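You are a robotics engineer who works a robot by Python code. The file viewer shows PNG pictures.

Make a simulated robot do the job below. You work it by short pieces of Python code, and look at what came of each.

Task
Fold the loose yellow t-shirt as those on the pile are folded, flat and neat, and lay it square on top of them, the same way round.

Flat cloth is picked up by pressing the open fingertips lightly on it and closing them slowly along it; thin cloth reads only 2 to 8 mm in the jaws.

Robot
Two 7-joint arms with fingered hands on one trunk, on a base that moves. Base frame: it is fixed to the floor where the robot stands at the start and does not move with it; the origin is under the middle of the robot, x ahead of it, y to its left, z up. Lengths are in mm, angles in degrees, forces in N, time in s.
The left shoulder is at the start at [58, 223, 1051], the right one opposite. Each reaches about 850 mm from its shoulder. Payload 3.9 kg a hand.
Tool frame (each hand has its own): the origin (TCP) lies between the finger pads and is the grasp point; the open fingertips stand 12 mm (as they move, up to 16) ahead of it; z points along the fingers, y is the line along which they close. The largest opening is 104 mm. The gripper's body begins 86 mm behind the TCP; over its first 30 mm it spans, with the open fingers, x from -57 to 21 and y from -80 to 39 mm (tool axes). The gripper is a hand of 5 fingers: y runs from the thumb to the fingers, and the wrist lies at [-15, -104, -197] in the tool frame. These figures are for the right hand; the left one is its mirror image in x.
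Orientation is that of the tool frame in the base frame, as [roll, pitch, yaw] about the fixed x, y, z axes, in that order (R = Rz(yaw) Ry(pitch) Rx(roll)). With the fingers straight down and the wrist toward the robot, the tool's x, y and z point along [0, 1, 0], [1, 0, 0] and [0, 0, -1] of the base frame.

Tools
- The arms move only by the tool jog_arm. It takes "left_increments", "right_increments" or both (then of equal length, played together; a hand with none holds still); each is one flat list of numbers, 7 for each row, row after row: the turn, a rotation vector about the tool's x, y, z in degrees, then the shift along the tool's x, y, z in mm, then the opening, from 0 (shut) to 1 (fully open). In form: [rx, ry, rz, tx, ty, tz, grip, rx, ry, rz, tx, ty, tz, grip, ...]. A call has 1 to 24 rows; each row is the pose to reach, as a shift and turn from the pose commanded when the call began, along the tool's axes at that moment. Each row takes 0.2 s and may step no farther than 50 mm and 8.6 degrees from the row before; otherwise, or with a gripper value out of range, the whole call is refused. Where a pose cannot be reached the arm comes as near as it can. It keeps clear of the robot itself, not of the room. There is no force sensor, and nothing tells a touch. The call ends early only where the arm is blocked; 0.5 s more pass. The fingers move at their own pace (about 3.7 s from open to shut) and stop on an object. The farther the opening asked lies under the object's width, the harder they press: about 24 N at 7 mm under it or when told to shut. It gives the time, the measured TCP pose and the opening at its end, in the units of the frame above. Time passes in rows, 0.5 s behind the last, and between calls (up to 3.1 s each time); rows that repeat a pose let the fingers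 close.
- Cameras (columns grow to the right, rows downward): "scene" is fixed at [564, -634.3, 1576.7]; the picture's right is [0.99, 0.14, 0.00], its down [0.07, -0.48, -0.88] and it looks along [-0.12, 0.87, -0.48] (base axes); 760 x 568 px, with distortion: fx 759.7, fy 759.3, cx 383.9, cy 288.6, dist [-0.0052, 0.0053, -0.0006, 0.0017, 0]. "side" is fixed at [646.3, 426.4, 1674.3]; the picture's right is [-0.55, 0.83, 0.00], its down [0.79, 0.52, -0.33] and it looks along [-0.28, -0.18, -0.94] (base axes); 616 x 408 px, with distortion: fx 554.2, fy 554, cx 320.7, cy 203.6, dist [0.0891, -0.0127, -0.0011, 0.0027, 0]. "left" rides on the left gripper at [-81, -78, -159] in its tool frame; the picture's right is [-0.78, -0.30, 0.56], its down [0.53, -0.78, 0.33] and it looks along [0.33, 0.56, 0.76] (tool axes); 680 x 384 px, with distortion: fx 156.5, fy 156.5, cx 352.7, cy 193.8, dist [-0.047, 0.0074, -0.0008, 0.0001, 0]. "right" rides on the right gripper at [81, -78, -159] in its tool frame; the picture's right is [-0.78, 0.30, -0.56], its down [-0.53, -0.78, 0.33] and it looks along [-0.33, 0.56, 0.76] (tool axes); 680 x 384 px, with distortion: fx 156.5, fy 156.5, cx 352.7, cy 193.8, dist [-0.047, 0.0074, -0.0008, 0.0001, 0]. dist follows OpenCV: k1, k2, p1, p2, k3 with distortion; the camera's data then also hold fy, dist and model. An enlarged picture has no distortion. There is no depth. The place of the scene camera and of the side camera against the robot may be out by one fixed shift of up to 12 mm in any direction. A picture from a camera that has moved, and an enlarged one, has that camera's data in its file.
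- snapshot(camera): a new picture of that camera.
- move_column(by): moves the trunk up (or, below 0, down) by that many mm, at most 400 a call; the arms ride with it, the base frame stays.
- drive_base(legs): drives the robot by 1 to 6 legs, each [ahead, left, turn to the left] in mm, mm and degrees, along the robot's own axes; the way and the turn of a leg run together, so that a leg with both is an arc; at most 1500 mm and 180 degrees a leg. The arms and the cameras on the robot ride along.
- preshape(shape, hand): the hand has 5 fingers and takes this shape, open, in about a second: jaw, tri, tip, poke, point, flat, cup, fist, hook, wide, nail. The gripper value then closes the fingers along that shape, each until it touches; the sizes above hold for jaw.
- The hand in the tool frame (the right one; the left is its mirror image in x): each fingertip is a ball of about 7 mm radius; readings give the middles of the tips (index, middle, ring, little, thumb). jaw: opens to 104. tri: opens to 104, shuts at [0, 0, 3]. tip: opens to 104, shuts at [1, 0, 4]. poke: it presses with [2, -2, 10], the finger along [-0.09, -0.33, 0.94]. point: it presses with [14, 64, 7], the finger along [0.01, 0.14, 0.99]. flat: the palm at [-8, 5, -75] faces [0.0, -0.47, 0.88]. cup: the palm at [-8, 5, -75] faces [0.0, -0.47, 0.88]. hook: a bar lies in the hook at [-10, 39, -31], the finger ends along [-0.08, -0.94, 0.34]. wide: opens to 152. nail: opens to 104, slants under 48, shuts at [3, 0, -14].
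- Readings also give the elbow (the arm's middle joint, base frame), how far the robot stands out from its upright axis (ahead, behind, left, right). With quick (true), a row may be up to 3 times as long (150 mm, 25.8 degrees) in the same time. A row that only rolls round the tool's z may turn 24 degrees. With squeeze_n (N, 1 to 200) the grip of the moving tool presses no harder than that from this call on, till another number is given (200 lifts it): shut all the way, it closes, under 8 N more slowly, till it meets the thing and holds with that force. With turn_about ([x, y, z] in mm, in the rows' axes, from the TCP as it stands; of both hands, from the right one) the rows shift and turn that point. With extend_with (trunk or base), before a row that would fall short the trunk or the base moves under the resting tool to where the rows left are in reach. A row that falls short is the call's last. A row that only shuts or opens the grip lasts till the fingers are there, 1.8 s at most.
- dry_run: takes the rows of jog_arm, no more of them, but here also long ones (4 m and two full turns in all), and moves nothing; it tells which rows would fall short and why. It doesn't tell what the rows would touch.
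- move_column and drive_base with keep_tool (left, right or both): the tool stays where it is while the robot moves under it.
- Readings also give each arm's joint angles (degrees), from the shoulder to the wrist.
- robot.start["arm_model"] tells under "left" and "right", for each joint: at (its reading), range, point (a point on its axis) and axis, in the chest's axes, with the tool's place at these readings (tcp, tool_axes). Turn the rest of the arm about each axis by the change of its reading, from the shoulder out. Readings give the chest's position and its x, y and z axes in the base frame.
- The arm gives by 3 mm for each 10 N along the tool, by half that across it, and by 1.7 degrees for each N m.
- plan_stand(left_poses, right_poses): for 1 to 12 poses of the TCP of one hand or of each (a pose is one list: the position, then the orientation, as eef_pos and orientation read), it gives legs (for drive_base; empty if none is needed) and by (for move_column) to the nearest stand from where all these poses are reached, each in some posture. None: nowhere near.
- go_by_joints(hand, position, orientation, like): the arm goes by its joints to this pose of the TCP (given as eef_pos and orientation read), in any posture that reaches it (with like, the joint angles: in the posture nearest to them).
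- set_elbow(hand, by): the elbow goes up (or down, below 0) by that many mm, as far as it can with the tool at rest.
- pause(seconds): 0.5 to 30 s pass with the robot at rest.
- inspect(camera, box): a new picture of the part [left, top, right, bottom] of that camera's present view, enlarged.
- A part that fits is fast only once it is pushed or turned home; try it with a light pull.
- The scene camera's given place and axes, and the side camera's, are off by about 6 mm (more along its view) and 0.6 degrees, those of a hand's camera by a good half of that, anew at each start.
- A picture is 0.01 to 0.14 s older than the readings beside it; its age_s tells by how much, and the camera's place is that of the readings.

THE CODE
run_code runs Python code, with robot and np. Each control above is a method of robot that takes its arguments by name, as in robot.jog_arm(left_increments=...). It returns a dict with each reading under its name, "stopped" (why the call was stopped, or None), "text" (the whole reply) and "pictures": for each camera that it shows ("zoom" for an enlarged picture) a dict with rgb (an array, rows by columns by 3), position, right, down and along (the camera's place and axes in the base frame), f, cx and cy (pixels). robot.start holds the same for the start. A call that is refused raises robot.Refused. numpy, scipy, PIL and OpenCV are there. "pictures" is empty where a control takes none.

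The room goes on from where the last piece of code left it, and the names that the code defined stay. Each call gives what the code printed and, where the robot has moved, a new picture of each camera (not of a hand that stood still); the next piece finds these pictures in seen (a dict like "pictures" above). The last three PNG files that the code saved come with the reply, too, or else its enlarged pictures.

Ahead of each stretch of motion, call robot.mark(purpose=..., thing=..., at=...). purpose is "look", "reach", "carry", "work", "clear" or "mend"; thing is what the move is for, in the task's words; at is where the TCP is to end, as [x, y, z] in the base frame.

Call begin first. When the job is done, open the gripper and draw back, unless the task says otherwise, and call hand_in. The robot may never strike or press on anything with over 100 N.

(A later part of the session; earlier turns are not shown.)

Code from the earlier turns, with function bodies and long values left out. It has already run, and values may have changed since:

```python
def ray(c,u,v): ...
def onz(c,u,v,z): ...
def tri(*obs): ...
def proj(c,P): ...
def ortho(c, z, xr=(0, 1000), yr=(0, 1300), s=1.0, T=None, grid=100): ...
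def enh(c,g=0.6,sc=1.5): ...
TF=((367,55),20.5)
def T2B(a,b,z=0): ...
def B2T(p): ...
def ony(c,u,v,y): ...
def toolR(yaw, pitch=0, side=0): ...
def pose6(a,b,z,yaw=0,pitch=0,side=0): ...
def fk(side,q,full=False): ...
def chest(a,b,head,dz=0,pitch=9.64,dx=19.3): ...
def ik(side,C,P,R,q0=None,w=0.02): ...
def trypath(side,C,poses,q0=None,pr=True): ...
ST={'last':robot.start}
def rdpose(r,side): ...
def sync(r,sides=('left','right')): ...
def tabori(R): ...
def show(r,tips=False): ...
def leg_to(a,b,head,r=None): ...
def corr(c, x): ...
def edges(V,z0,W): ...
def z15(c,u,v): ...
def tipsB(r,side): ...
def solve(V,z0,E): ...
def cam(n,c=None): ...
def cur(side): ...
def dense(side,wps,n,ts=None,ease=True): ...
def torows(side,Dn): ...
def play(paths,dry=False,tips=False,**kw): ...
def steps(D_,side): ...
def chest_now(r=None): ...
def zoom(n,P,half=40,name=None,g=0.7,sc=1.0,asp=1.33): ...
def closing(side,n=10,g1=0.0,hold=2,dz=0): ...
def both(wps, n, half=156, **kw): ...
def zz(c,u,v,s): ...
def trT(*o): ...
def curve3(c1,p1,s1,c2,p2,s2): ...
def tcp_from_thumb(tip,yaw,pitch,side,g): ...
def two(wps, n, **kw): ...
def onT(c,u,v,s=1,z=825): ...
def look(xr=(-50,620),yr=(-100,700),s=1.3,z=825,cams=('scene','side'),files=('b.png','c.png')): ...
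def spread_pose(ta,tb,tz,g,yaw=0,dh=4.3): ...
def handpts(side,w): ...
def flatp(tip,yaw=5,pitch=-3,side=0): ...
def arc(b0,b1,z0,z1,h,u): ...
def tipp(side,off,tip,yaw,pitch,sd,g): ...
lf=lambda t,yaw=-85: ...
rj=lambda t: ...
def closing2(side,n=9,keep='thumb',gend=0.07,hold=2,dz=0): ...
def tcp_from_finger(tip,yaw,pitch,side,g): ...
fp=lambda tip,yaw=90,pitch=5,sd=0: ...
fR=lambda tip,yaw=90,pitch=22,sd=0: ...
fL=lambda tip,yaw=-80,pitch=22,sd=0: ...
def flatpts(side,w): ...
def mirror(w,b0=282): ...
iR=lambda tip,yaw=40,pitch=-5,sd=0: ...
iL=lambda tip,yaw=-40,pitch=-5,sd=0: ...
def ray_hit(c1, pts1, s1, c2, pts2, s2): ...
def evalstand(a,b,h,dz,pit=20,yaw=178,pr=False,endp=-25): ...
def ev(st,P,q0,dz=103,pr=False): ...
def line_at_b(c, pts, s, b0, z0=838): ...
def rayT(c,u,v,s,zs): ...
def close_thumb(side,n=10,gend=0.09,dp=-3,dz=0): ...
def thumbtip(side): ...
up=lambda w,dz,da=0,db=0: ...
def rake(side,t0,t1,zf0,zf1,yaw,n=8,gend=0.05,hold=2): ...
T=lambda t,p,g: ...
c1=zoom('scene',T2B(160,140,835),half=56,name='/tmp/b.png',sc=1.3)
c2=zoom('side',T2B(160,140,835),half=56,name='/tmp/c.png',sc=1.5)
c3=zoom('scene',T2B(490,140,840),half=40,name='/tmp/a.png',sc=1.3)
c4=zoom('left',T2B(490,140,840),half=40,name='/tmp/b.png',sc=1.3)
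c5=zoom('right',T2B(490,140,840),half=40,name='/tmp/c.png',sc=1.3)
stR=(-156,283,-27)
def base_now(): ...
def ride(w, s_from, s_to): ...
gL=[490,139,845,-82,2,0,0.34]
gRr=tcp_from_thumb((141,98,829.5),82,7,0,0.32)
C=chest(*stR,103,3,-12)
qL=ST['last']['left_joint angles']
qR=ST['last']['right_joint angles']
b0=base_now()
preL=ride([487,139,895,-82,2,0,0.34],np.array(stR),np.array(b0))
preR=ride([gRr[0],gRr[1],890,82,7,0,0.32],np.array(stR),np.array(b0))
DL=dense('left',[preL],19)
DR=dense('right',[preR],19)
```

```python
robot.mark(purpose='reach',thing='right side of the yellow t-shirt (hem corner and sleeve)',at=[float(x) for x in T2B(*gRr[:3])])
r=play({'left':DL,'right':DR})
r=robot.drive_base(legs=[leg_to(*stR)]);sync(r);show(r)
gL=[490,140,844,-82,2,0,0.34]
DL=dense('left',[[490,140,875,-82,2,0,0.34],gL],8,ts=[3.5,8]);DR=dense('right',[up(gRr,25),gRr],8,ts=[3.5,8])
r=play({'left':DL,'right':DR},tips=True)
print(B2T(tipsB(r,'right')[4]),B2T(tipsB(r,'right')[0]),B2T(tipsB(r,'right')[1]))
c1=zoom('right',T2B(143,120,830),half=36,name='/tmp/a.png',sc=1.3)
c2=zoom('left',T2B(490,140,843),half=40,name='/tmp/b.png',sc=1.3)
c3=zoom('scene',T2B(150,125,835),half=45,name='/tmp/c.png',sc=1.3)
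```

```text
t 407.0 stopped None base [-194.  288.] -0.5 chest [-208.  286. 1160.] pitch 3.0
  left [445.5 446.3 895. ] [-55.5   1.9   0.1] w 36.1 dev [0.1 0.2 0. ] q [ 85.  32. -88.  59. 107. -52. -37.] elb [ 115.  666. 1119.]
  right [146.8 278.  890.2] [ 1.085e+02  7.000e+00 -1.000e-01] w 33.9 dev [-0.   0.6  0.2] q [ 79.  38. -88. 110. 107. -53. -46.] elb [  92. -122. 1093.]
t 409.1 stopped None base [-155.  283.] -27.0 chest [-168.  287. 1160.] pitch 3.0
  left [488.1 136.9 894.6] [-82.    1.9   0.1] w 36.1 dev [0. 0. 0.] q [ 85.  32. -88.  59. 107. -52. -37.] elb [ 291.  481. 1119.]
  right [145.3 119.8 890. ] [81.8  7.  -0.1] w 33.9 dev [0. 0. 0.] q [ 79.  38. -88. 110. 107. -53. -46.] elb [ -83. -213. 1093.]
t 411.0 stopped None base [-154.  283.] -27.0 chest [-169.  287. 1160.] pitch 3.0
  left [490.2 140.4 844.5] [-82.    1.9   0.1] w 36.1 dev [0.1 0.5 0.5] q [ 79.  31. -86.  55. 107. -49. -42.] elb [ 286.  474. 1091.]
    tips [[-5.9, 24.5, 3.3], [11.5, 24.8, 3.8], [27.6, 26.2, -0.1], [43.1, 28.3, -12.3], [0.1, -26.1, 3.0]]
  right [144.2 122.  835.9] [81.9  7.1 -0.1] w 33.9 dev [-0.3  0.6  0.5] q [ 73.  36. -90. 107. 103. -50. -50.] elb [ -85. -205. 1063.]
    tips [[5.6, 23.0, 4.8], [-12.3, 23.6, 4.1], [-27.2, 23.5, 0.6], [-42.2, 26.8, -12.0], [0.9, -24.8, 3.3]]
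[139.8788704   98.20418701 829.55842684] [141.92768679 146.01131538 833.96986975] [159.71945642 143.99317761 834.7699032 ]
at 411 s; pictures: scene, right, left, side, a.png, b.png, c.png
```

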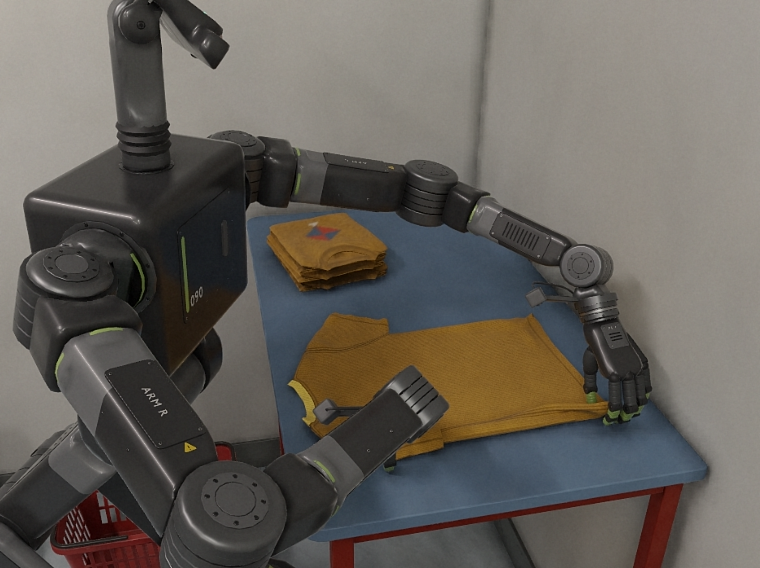

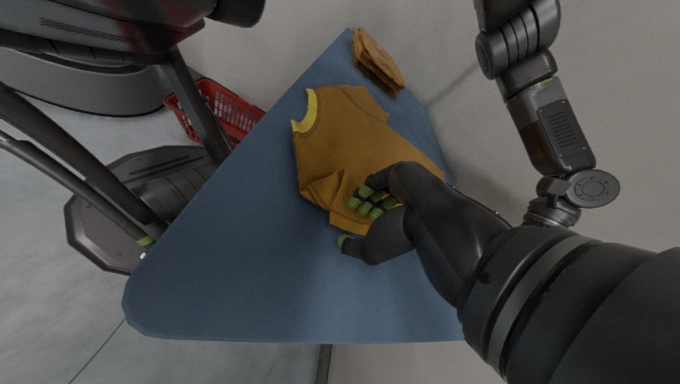

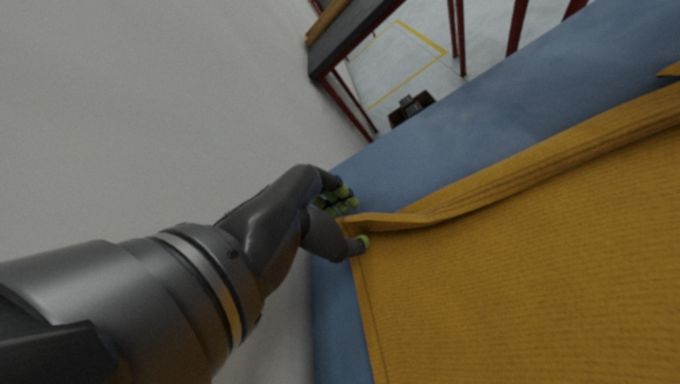

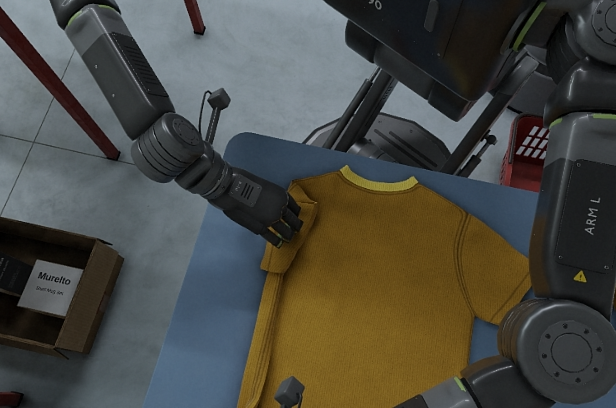

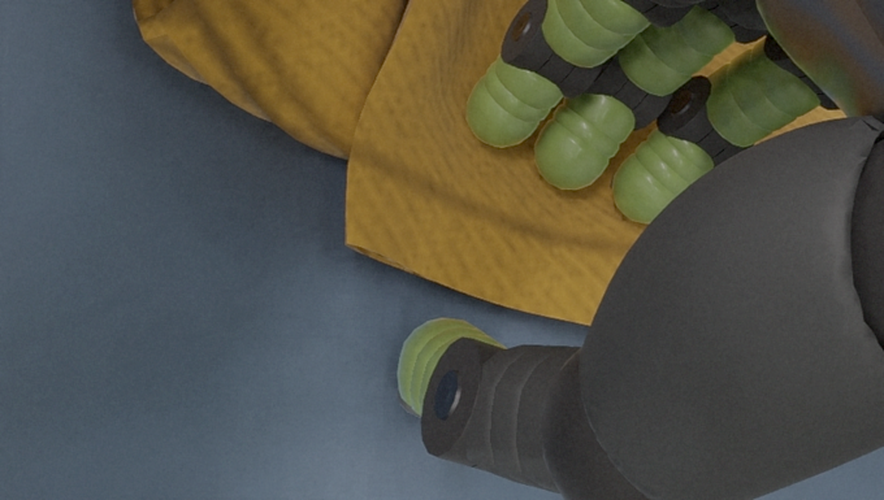

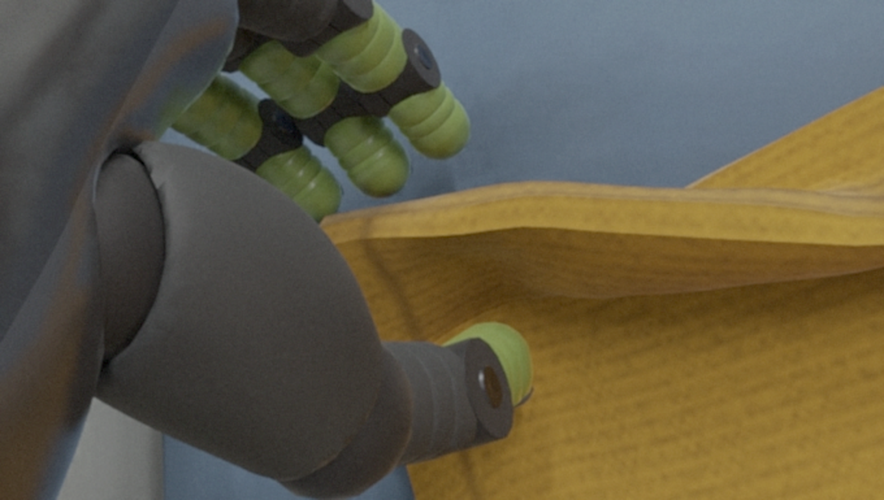

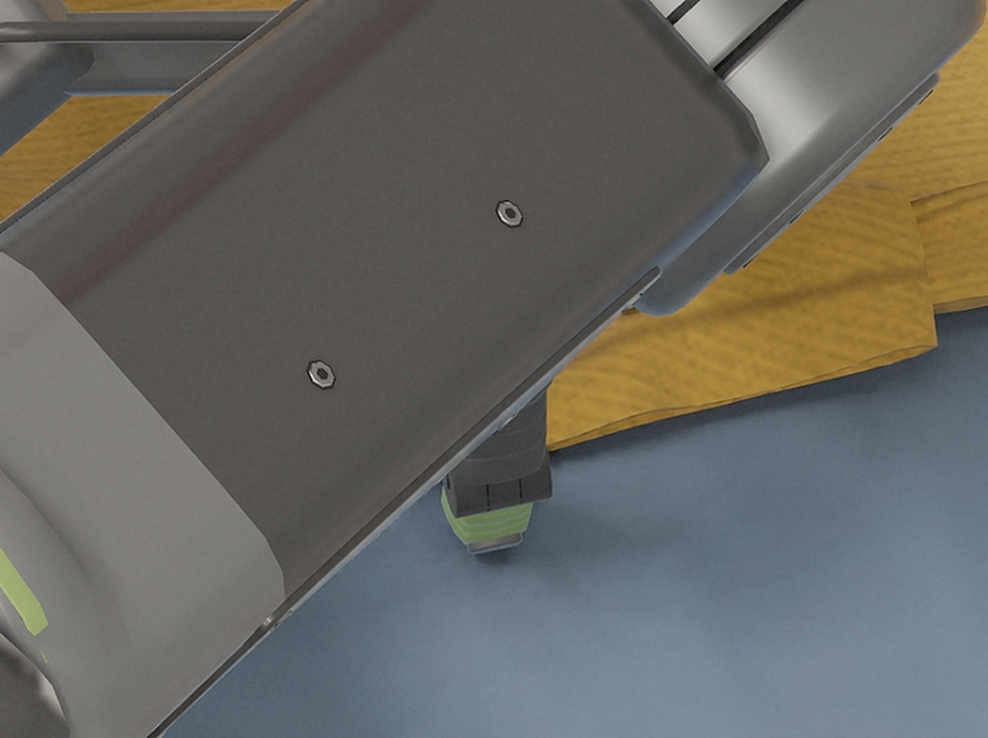

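```python
zt=[829.5,829.5,831.5,834,835,834,833,832.5,832];zf=[835,835.5,836,836,835.5,834,833,832.5,832.5]
DR=[]
for k in range(9):
    g=0.32*(1-(k+1)/9);ge=max(g,0.04);p=np.degrees(np.arcsin((zf[k]-zt[k]+0.7)/(104*ge+15)))
    v=tcp_from_thumb((141,98,zt[k]),82,p,0,ge);v[6]=g;DR.append(v)
DR=np.array(DR+[DR[-1]]*2);DL=closing2('left',9,keep='mid',dz=-1)
print(steps(DR,'right'))
r=play({'left':DL,'right':DR},squeeze_n=14)
robot.mark(purpose='work',thing='right side of the yellow t-shirt (fold it in)',at=[float(x) for x in T2B(155,322,846)])
w=cur('right')
DR=dense('right',[(w[0],w[1]+14,880,80,0,0,0)],5);DL=dense('left',[(490,146,853,-83,4,0,0)],5)
r=play({'left':DL,'right':DR},tips=True)
c1=zoom('right',T2B(143,120,860),half=50,name='/tmp/a.png',sc=1.3)
c2=zoom('left',T2B(490,146,850),half=40,name='/tmp/b.png',sc=1.3)
c3=zoom('left',T2B(150,135,850),half=40,name='/tmp/c.png',sc=1.3)
```

```text
(np.float64(2.2), np.float64(3.4))
t 413.7 stopped None base [-154.  283.] -27.0 chest [-169.  287. 1160.] pitch 3.0
  left [490.2 140.4 843.4] [-82.    1.9   0.1] w 0.0 dev [0.1 0.5 0.4] q [ 79.  30. -86.  55. 107. -49. -42.] elb [ 286.  474. 1090.]
  right [141.9 107.2 836. ] [81.8  3.5 -0.1] w 0.0 dev [-0.3 -0.2  0.4] q [ 75.  37. -92. 108. 102. -51. -49.] elb [ -85. -210. 1076.]
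t 415.3 stopped None base [-154.  283.] -27.0 chest [-169.  287. 1160.] pitch 3.0
  left [490.1 146.6 853.2] [-82.9   4.    0.2] w 0.0 dev [-0.1  0.5  0.2] q [ 79.  33. -84.  58. 108. -48. -44.] elb [ 286.  488. 1090.]
    tips [[-8.8, 3.4, 4.9], [12.8, 1.1, 5.6], [28.2, -1.0, 1.3], [42.6, 2.0, -11.9], [-0.6, -6.4, 4.1]]
  right [142.3 121.9 880.4] [80.   0.1  0.1] w 0.0 dev [-0.2  0.6  0.4] q [ 82.  35. -92. 112.  99. -54. -36.] elb [ -68. -206. 1103.]
    tips [[6.8, 4.1, 3.6], [-10.8, 3.2, 3.7], [-27.2, 4.1, -0.2], [-42.8, 4.5, -12.5], [-0.3, -4.1, 3.2]]
Traceback (most recent call last):
  File "code178", line 15, in <module>
    c3=zoom('left',T2B(150,135,850),half=40,name='/tmp/c.png',sc=1.3)
  File "code18", line 6, in zoom
    z=robot.inspect(camera=n,box=[int(x) for x in box])['pictures']['zoom']
      ~~~~~~~~~~~~~^^^^^^^^^^^^^^^^^^^^^^^^^^^^^^^^^^^^
Refused: 2641 is not a number from 0 to 680
at 416 s; pictures: scene, right, left, side, a.png, b.png
```

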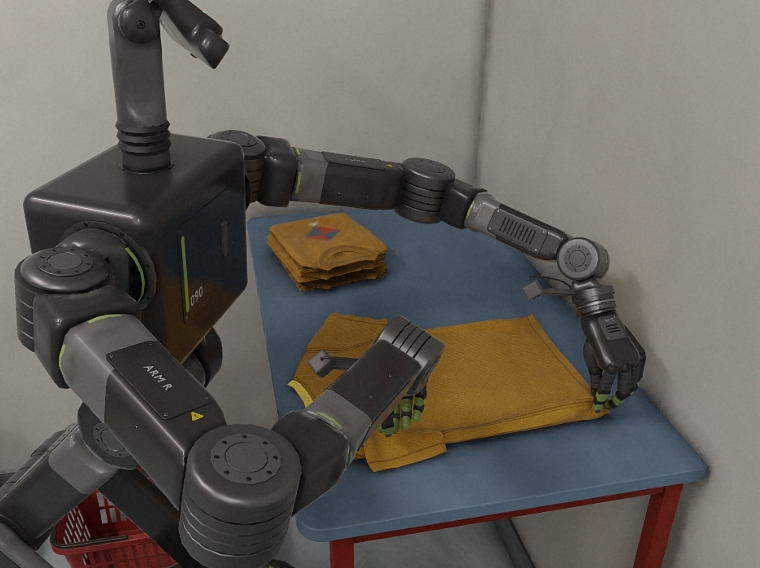

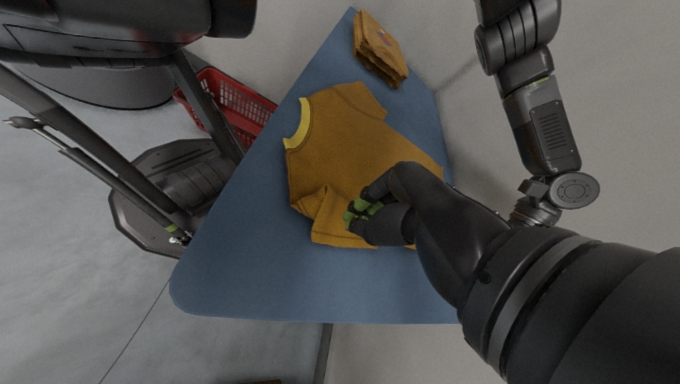

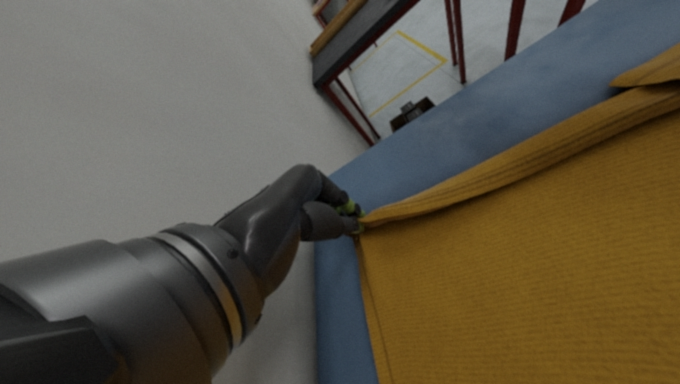

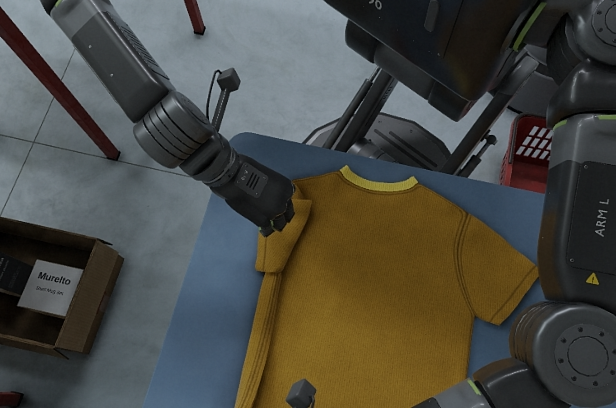

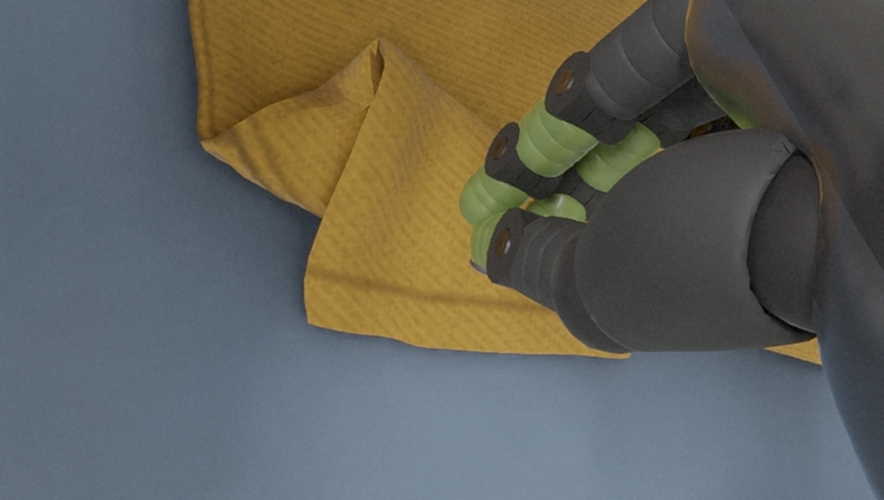

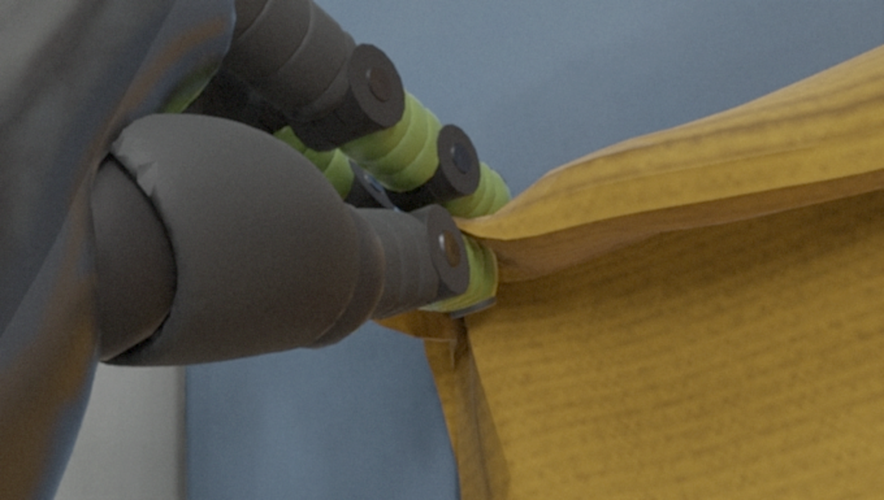

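```python
c2=zoom('scene',T2B(160,115,830),half=50,name='/tmp/b.png',sc=1.3)
ortho(c2,825,xr=(50,270),yr=(50,220),s=4,T=TF,grid=50).save('/tmp/c.png')
ortho(c1,825,xr=(50,270),yr=(50,220),s=4,T=TF,grid=50).save('/tmp/a.png')
```

```text
at 418 s; pictures: b.png, c.png, a.png
```

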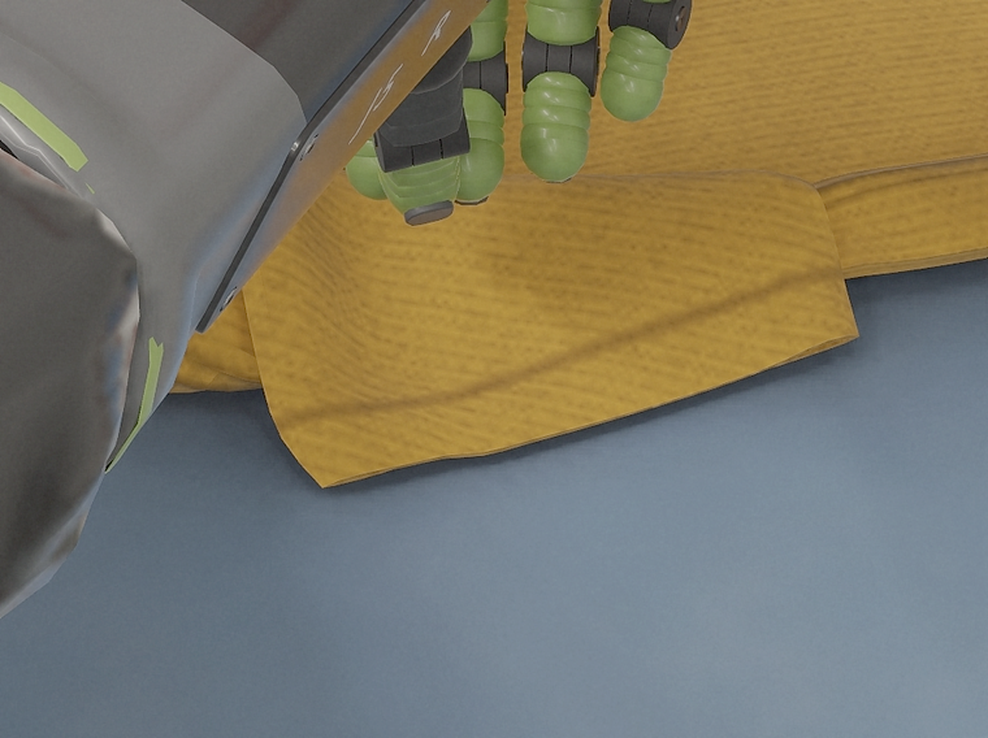

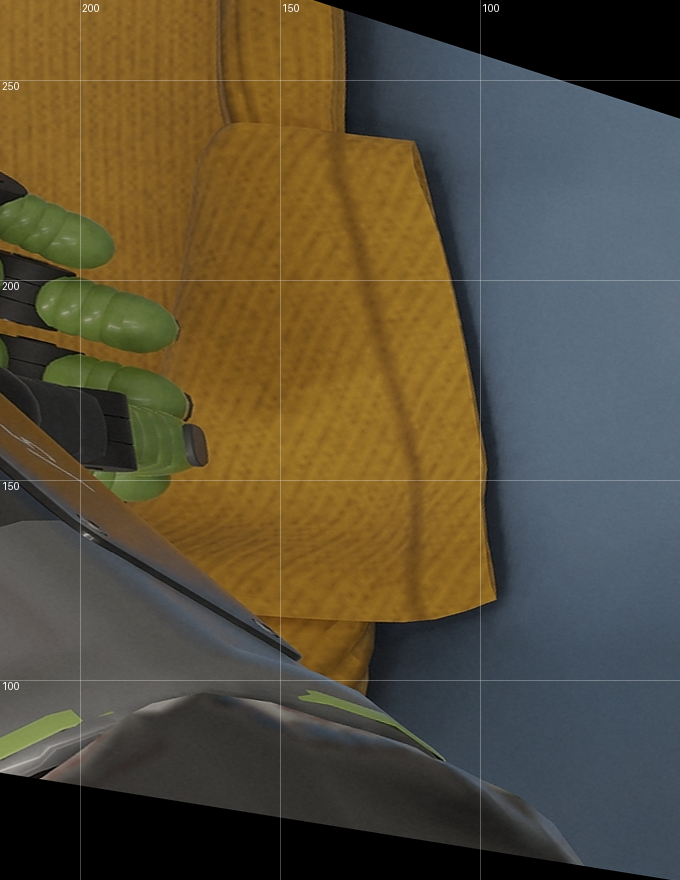

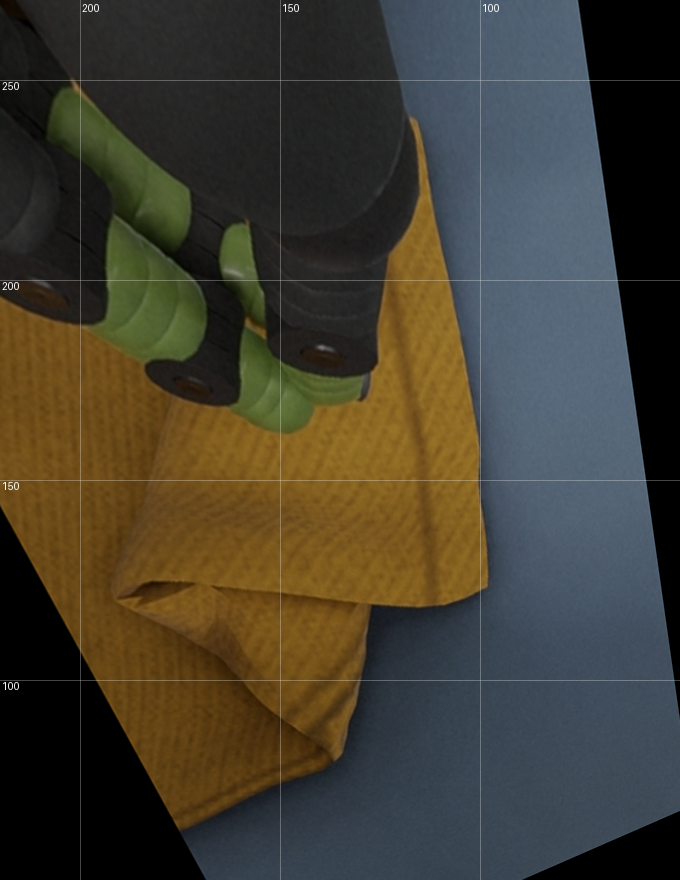

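```python
Tt=lambda t,p,g:tcp_from_thumb(t,86,p,0,g)
DR=dense('right',[Tt((143,106,845),16,0.26),Tt((143,105,830.4),16,0.27),Tt((143,82,830.4),15,0.27),Tt((143,79,830.3),0.5,0.27)],13,ts=[4.5,7,10.5,13],ease=False)
print(steps(DR,'right'))
robot.mark(purpose='mend',thing='right sleeve of the yellow t-shirt (grip it again)',at=[float(x) for x in T2B(*DR[-1][:3])])
r=play({'right':DR},tips=True)
print(B2T(tipsB(r,'right')[4]),B2T(tipsB(r,'right')[0]),B2T(tipsB(r,'right')[1]))
c1=zoom('right',T2B(143,105,830),half=40,name='/tmp/a.png',sc=1.3)
```

```text
(np.float64(9.0), np.float64(7.9))
t 421.2 stopped None base [-154.  283.] -27.0 chest [-168.  288. 1159.] pitch 3.0
  left [490.2 146.9 853.1] [-82.9   4.    0.2] w 0.0 dev [-0.1  0.9  0.1] q [ 79.  33. -84.  58. 108. -48. -43.] elb [ 286.  488. 1090.]
    tips [[-8.8, 3.4, 4.9], [12.8, 1.1, 5.6], [28.2, -1.0, 1.3], [42.6, 2.0, -11.9], [-0.6, -6.4, 4.1]]
  right [144.8 101.8 834.3] [86.   0.4 -0.1] w 26.3 dev [-0.2  1.4  0.8] q [ 77.  35. -93. 106. 102. -56. -52.] elb [ -74. -204. 1079.]
    tips [[5.9, 20.5, 3.8], [-11.5, 21.2, 4.3], [-28.0, 21.3, -0.1], [-43.1, 23.1, -12.0], [-0.1, -21.7, 2.2]]
[143.4237604   80.1885158  831.94873838] [140.38508857 122.71421493 830.63291657] [157.79261045 122.2021538  830.16818511]
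at 421 s; pictures: scene, right, side, a.png
```

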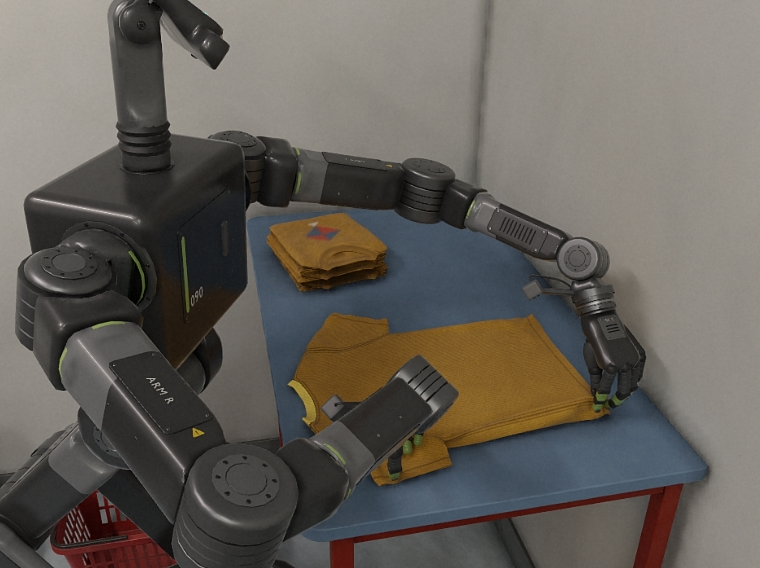

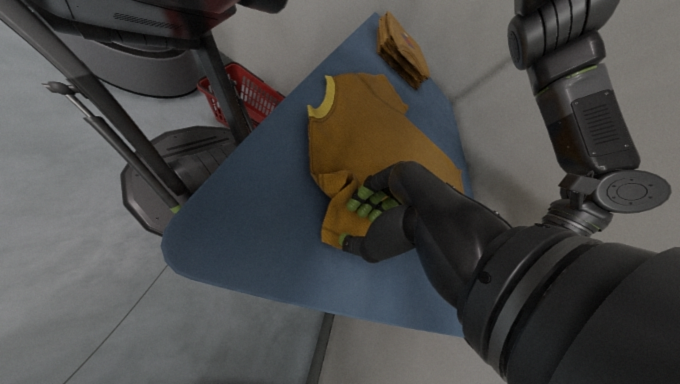

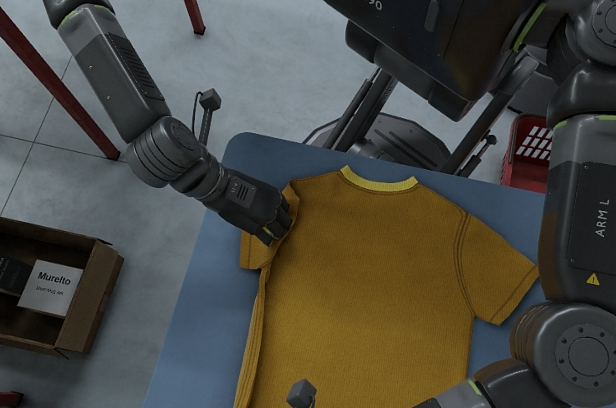

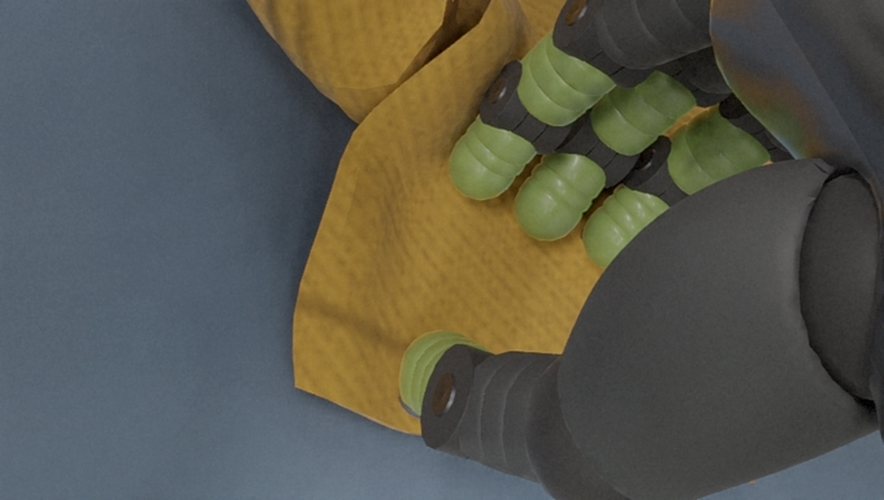

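```python
DR=closing2('right',8,keep='thumb',gend=0.07,dz=-0.3)
r=play({'right':DR},squeeze_n=14)
robot.mark(purpose='work',thing='right side of the yellow t-shirt (fold it in)',at=[float(x) for x in T2B(152,308,846)])
DR=dense('right',[(146,100,868,84,0,0,0),(148,135,905,80,-2,0,0)],7,ts=[3.5,7]);DL=dense('left',[(490,162,866,-84,8,0,0)],7)
r=play({'left':DL,'right':DR},tips=True)
c1=zoom('right',T2B(148,135,885),half=60,name='/tmp/a.png',sc=1.3)
```

```text
t 424.2 stopped None base [-154.  283.] -27.0 chest [-169.  287. 1159.] pitch 3.0
  left [490.  146.4 853.1] [-82.9   4.    0.2] w 0.0 dev [-0.1  0.3  0.1] q [ 79.  33. -84.  58. 108. -48. -43.] elb [ 286.  488. 1090.]
  right [143.8  90.3 833.9] [86.   0.6 -0.2] w 6.4 dev [-0.   0.2  0.7] q [ 76.  36. -92. 105. 103. -56. -54.] elb [ -81. -208. 1079.]
t 426.5 stopped None base [-154.  283.] -27.0 chest [-169.  287. 1161.] pitch 3.0
  left [489.7 162.1 866.2] [-83.8   7.9  -0.1] w 0.0 dev [-0.3 -0.   0.2] q [ 77.  37. -81.  61. 111. -48. -47.] elb [ 282.  513. 1087.]
    tips [[-8.8, 3.4, 4.9], [12.8, 1.1, 5.6], [28.2, -1.0, 1.3], [42.6, 2.0, -11.9], [-0.6, -6.4, 4.1]]
  right [147.8 135.3 904.7] [80.2 -2.   0.1] w 5.9 dev [-0.2  0.2 -0.3] q [ 85.  32. -91. 112. 100. -57. -32.] elb [ -49. -196. 1121.]
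    tips [[6.8, 10.4, 3.7], [-11.3, 6.7, 2.6], [-26.5, 4.6, 0.1], [-43.5, 8.4, -11.3], [1.2, -2.4, -0.2]]
at 427 s; pictures: scene, right, left, side, a.png
```

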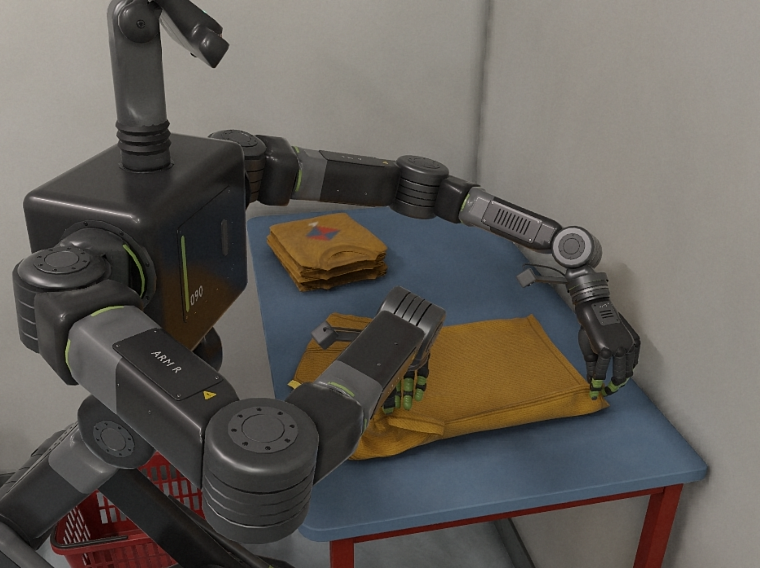

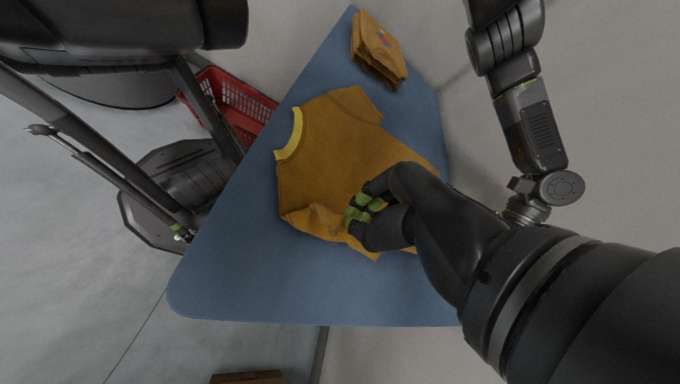

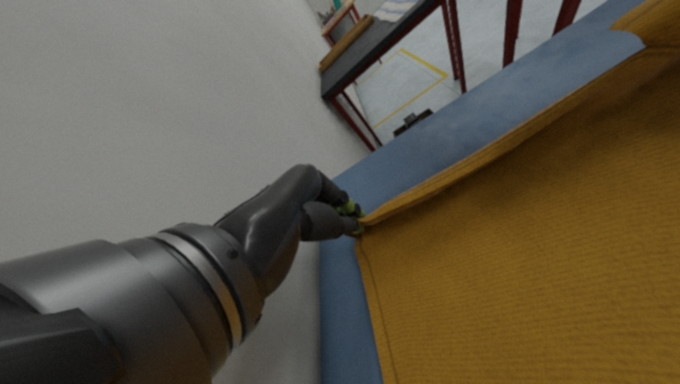

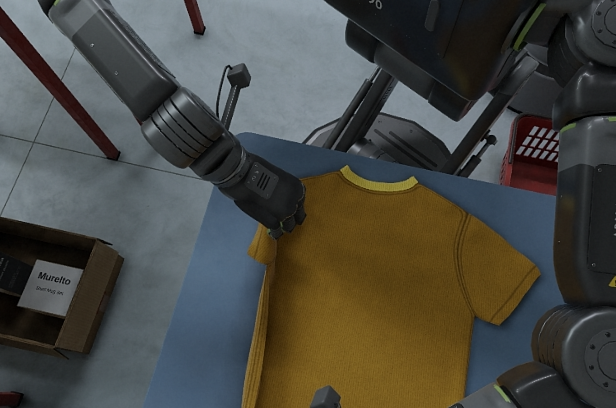

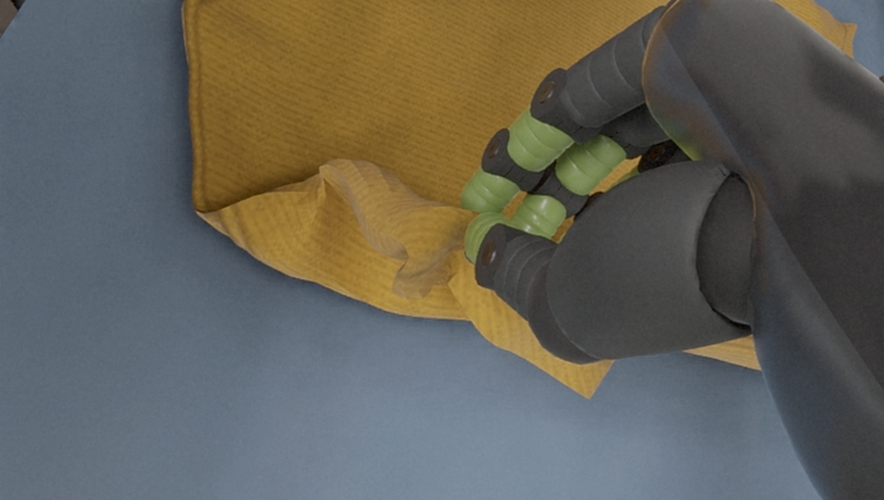

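```python
c1=zoom('right',T2B(148,135,897),half=24,name='/tmp/a.png',sc=1.3)
c2=zoom('scene',T2B(160,135,870),half=50,name='/tmp/b.png',sc=1.3)
c3=zoom('side',T2B(160,135,860),half=50,name='/tmp/c.png',sc=1.5)
```

```text
at 427 s; pictures: a.png, b.png, c.png
```

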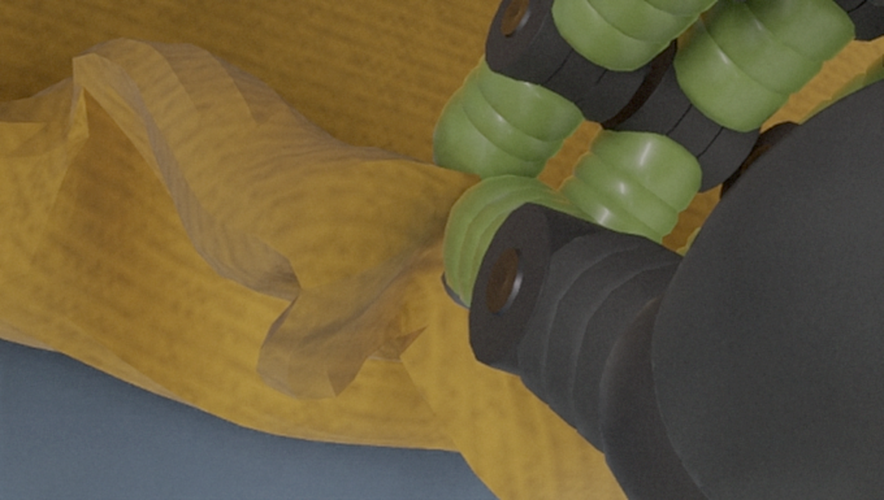

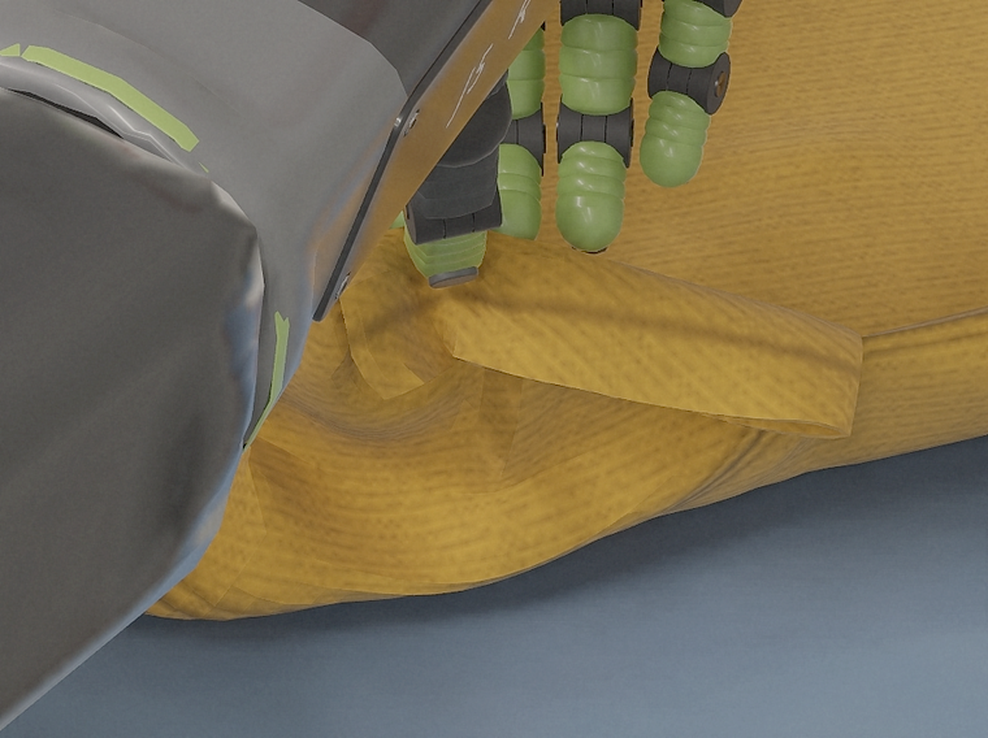

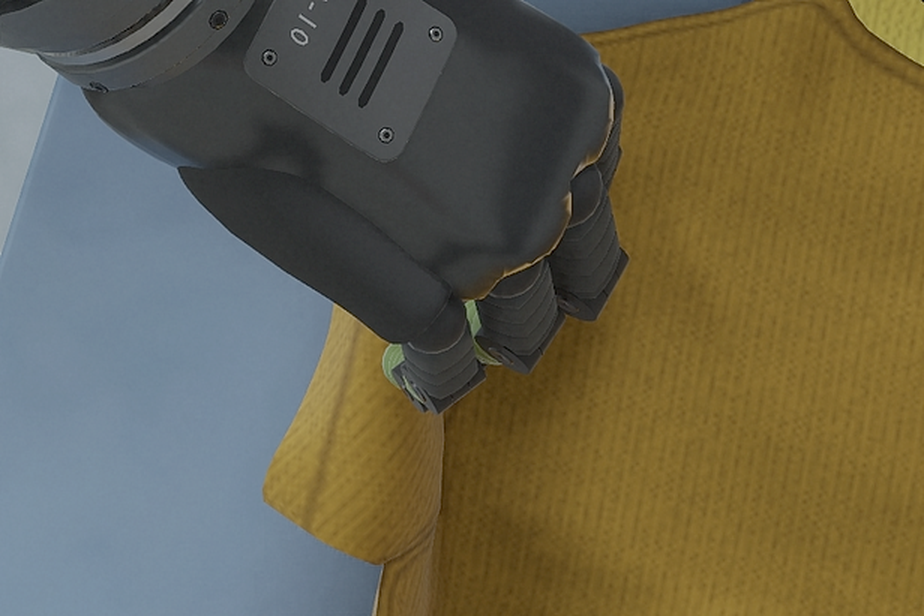

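```python
DR=dense('right',[(150,180,936,76,-6,0,0),(152,250,903,70,-12,0,0),(152,306,848,64,-15,0,0)],15,ts=[4.5,10,15])
DL=dense('left',[(490,188,873,-85,14,0,0),(489,222,862,-87,26,0,0),(488,246,843,-88,35,0,0)],15,ts=[4.5,10,15])
print(steps(DR,'right'),steps(DL,'left'))
r=play({'left':DL,'right':DR},tips=True)
o=look(xr=(0,560),yr=(80,480),s=1.8,z=827,cams=('scene','side','right'),files=('/tmp/a.png','/tmp/b.png','/tmp/c.png'))
```

```text
(np.float64(19.1), np.float64(2.0)) (np.float64(8.6), np.float64(3.0))
t 430.7 stopped None base [-154.  283.] -27.0 chest [-168.  289. 1160.] pitch 3.0
  left [487.3 245.1 843. ] [-87.9  34.7  -0. ] w 0.0 dev [-0.3 -1.1 -0. ] q [ 53.  47. -56.  59. 141. -53. -90.] elb [ 235.  588. 1014.]
    tips [[-8.8, 3.4, 4.9], [12.8, 1.1, 5.6], [28.2, -1.0, 1.3], [42.6, 2.0, -11.9], [-0.6, -6.4, 4.1]]
  right [151.7 306.5 848.8] [ 64. -15.  -0.] w 5.9 dev [-0.4  0.3  0.8] q [ 84.  -4. -99. 102.  73. -62.  18.] elb [  69.  -39. 1106.]
    tips [[6.8, 10.4, 3.7], [-11.3, 6.7, 2.6], [-26.5, 4.6, 0.1], [-43.5, 8.4, -11.3], [1.2, -2.4, -0.2]]
at 431 s; pictures: scene, right, left, side, a.png, b.png, c.png
```

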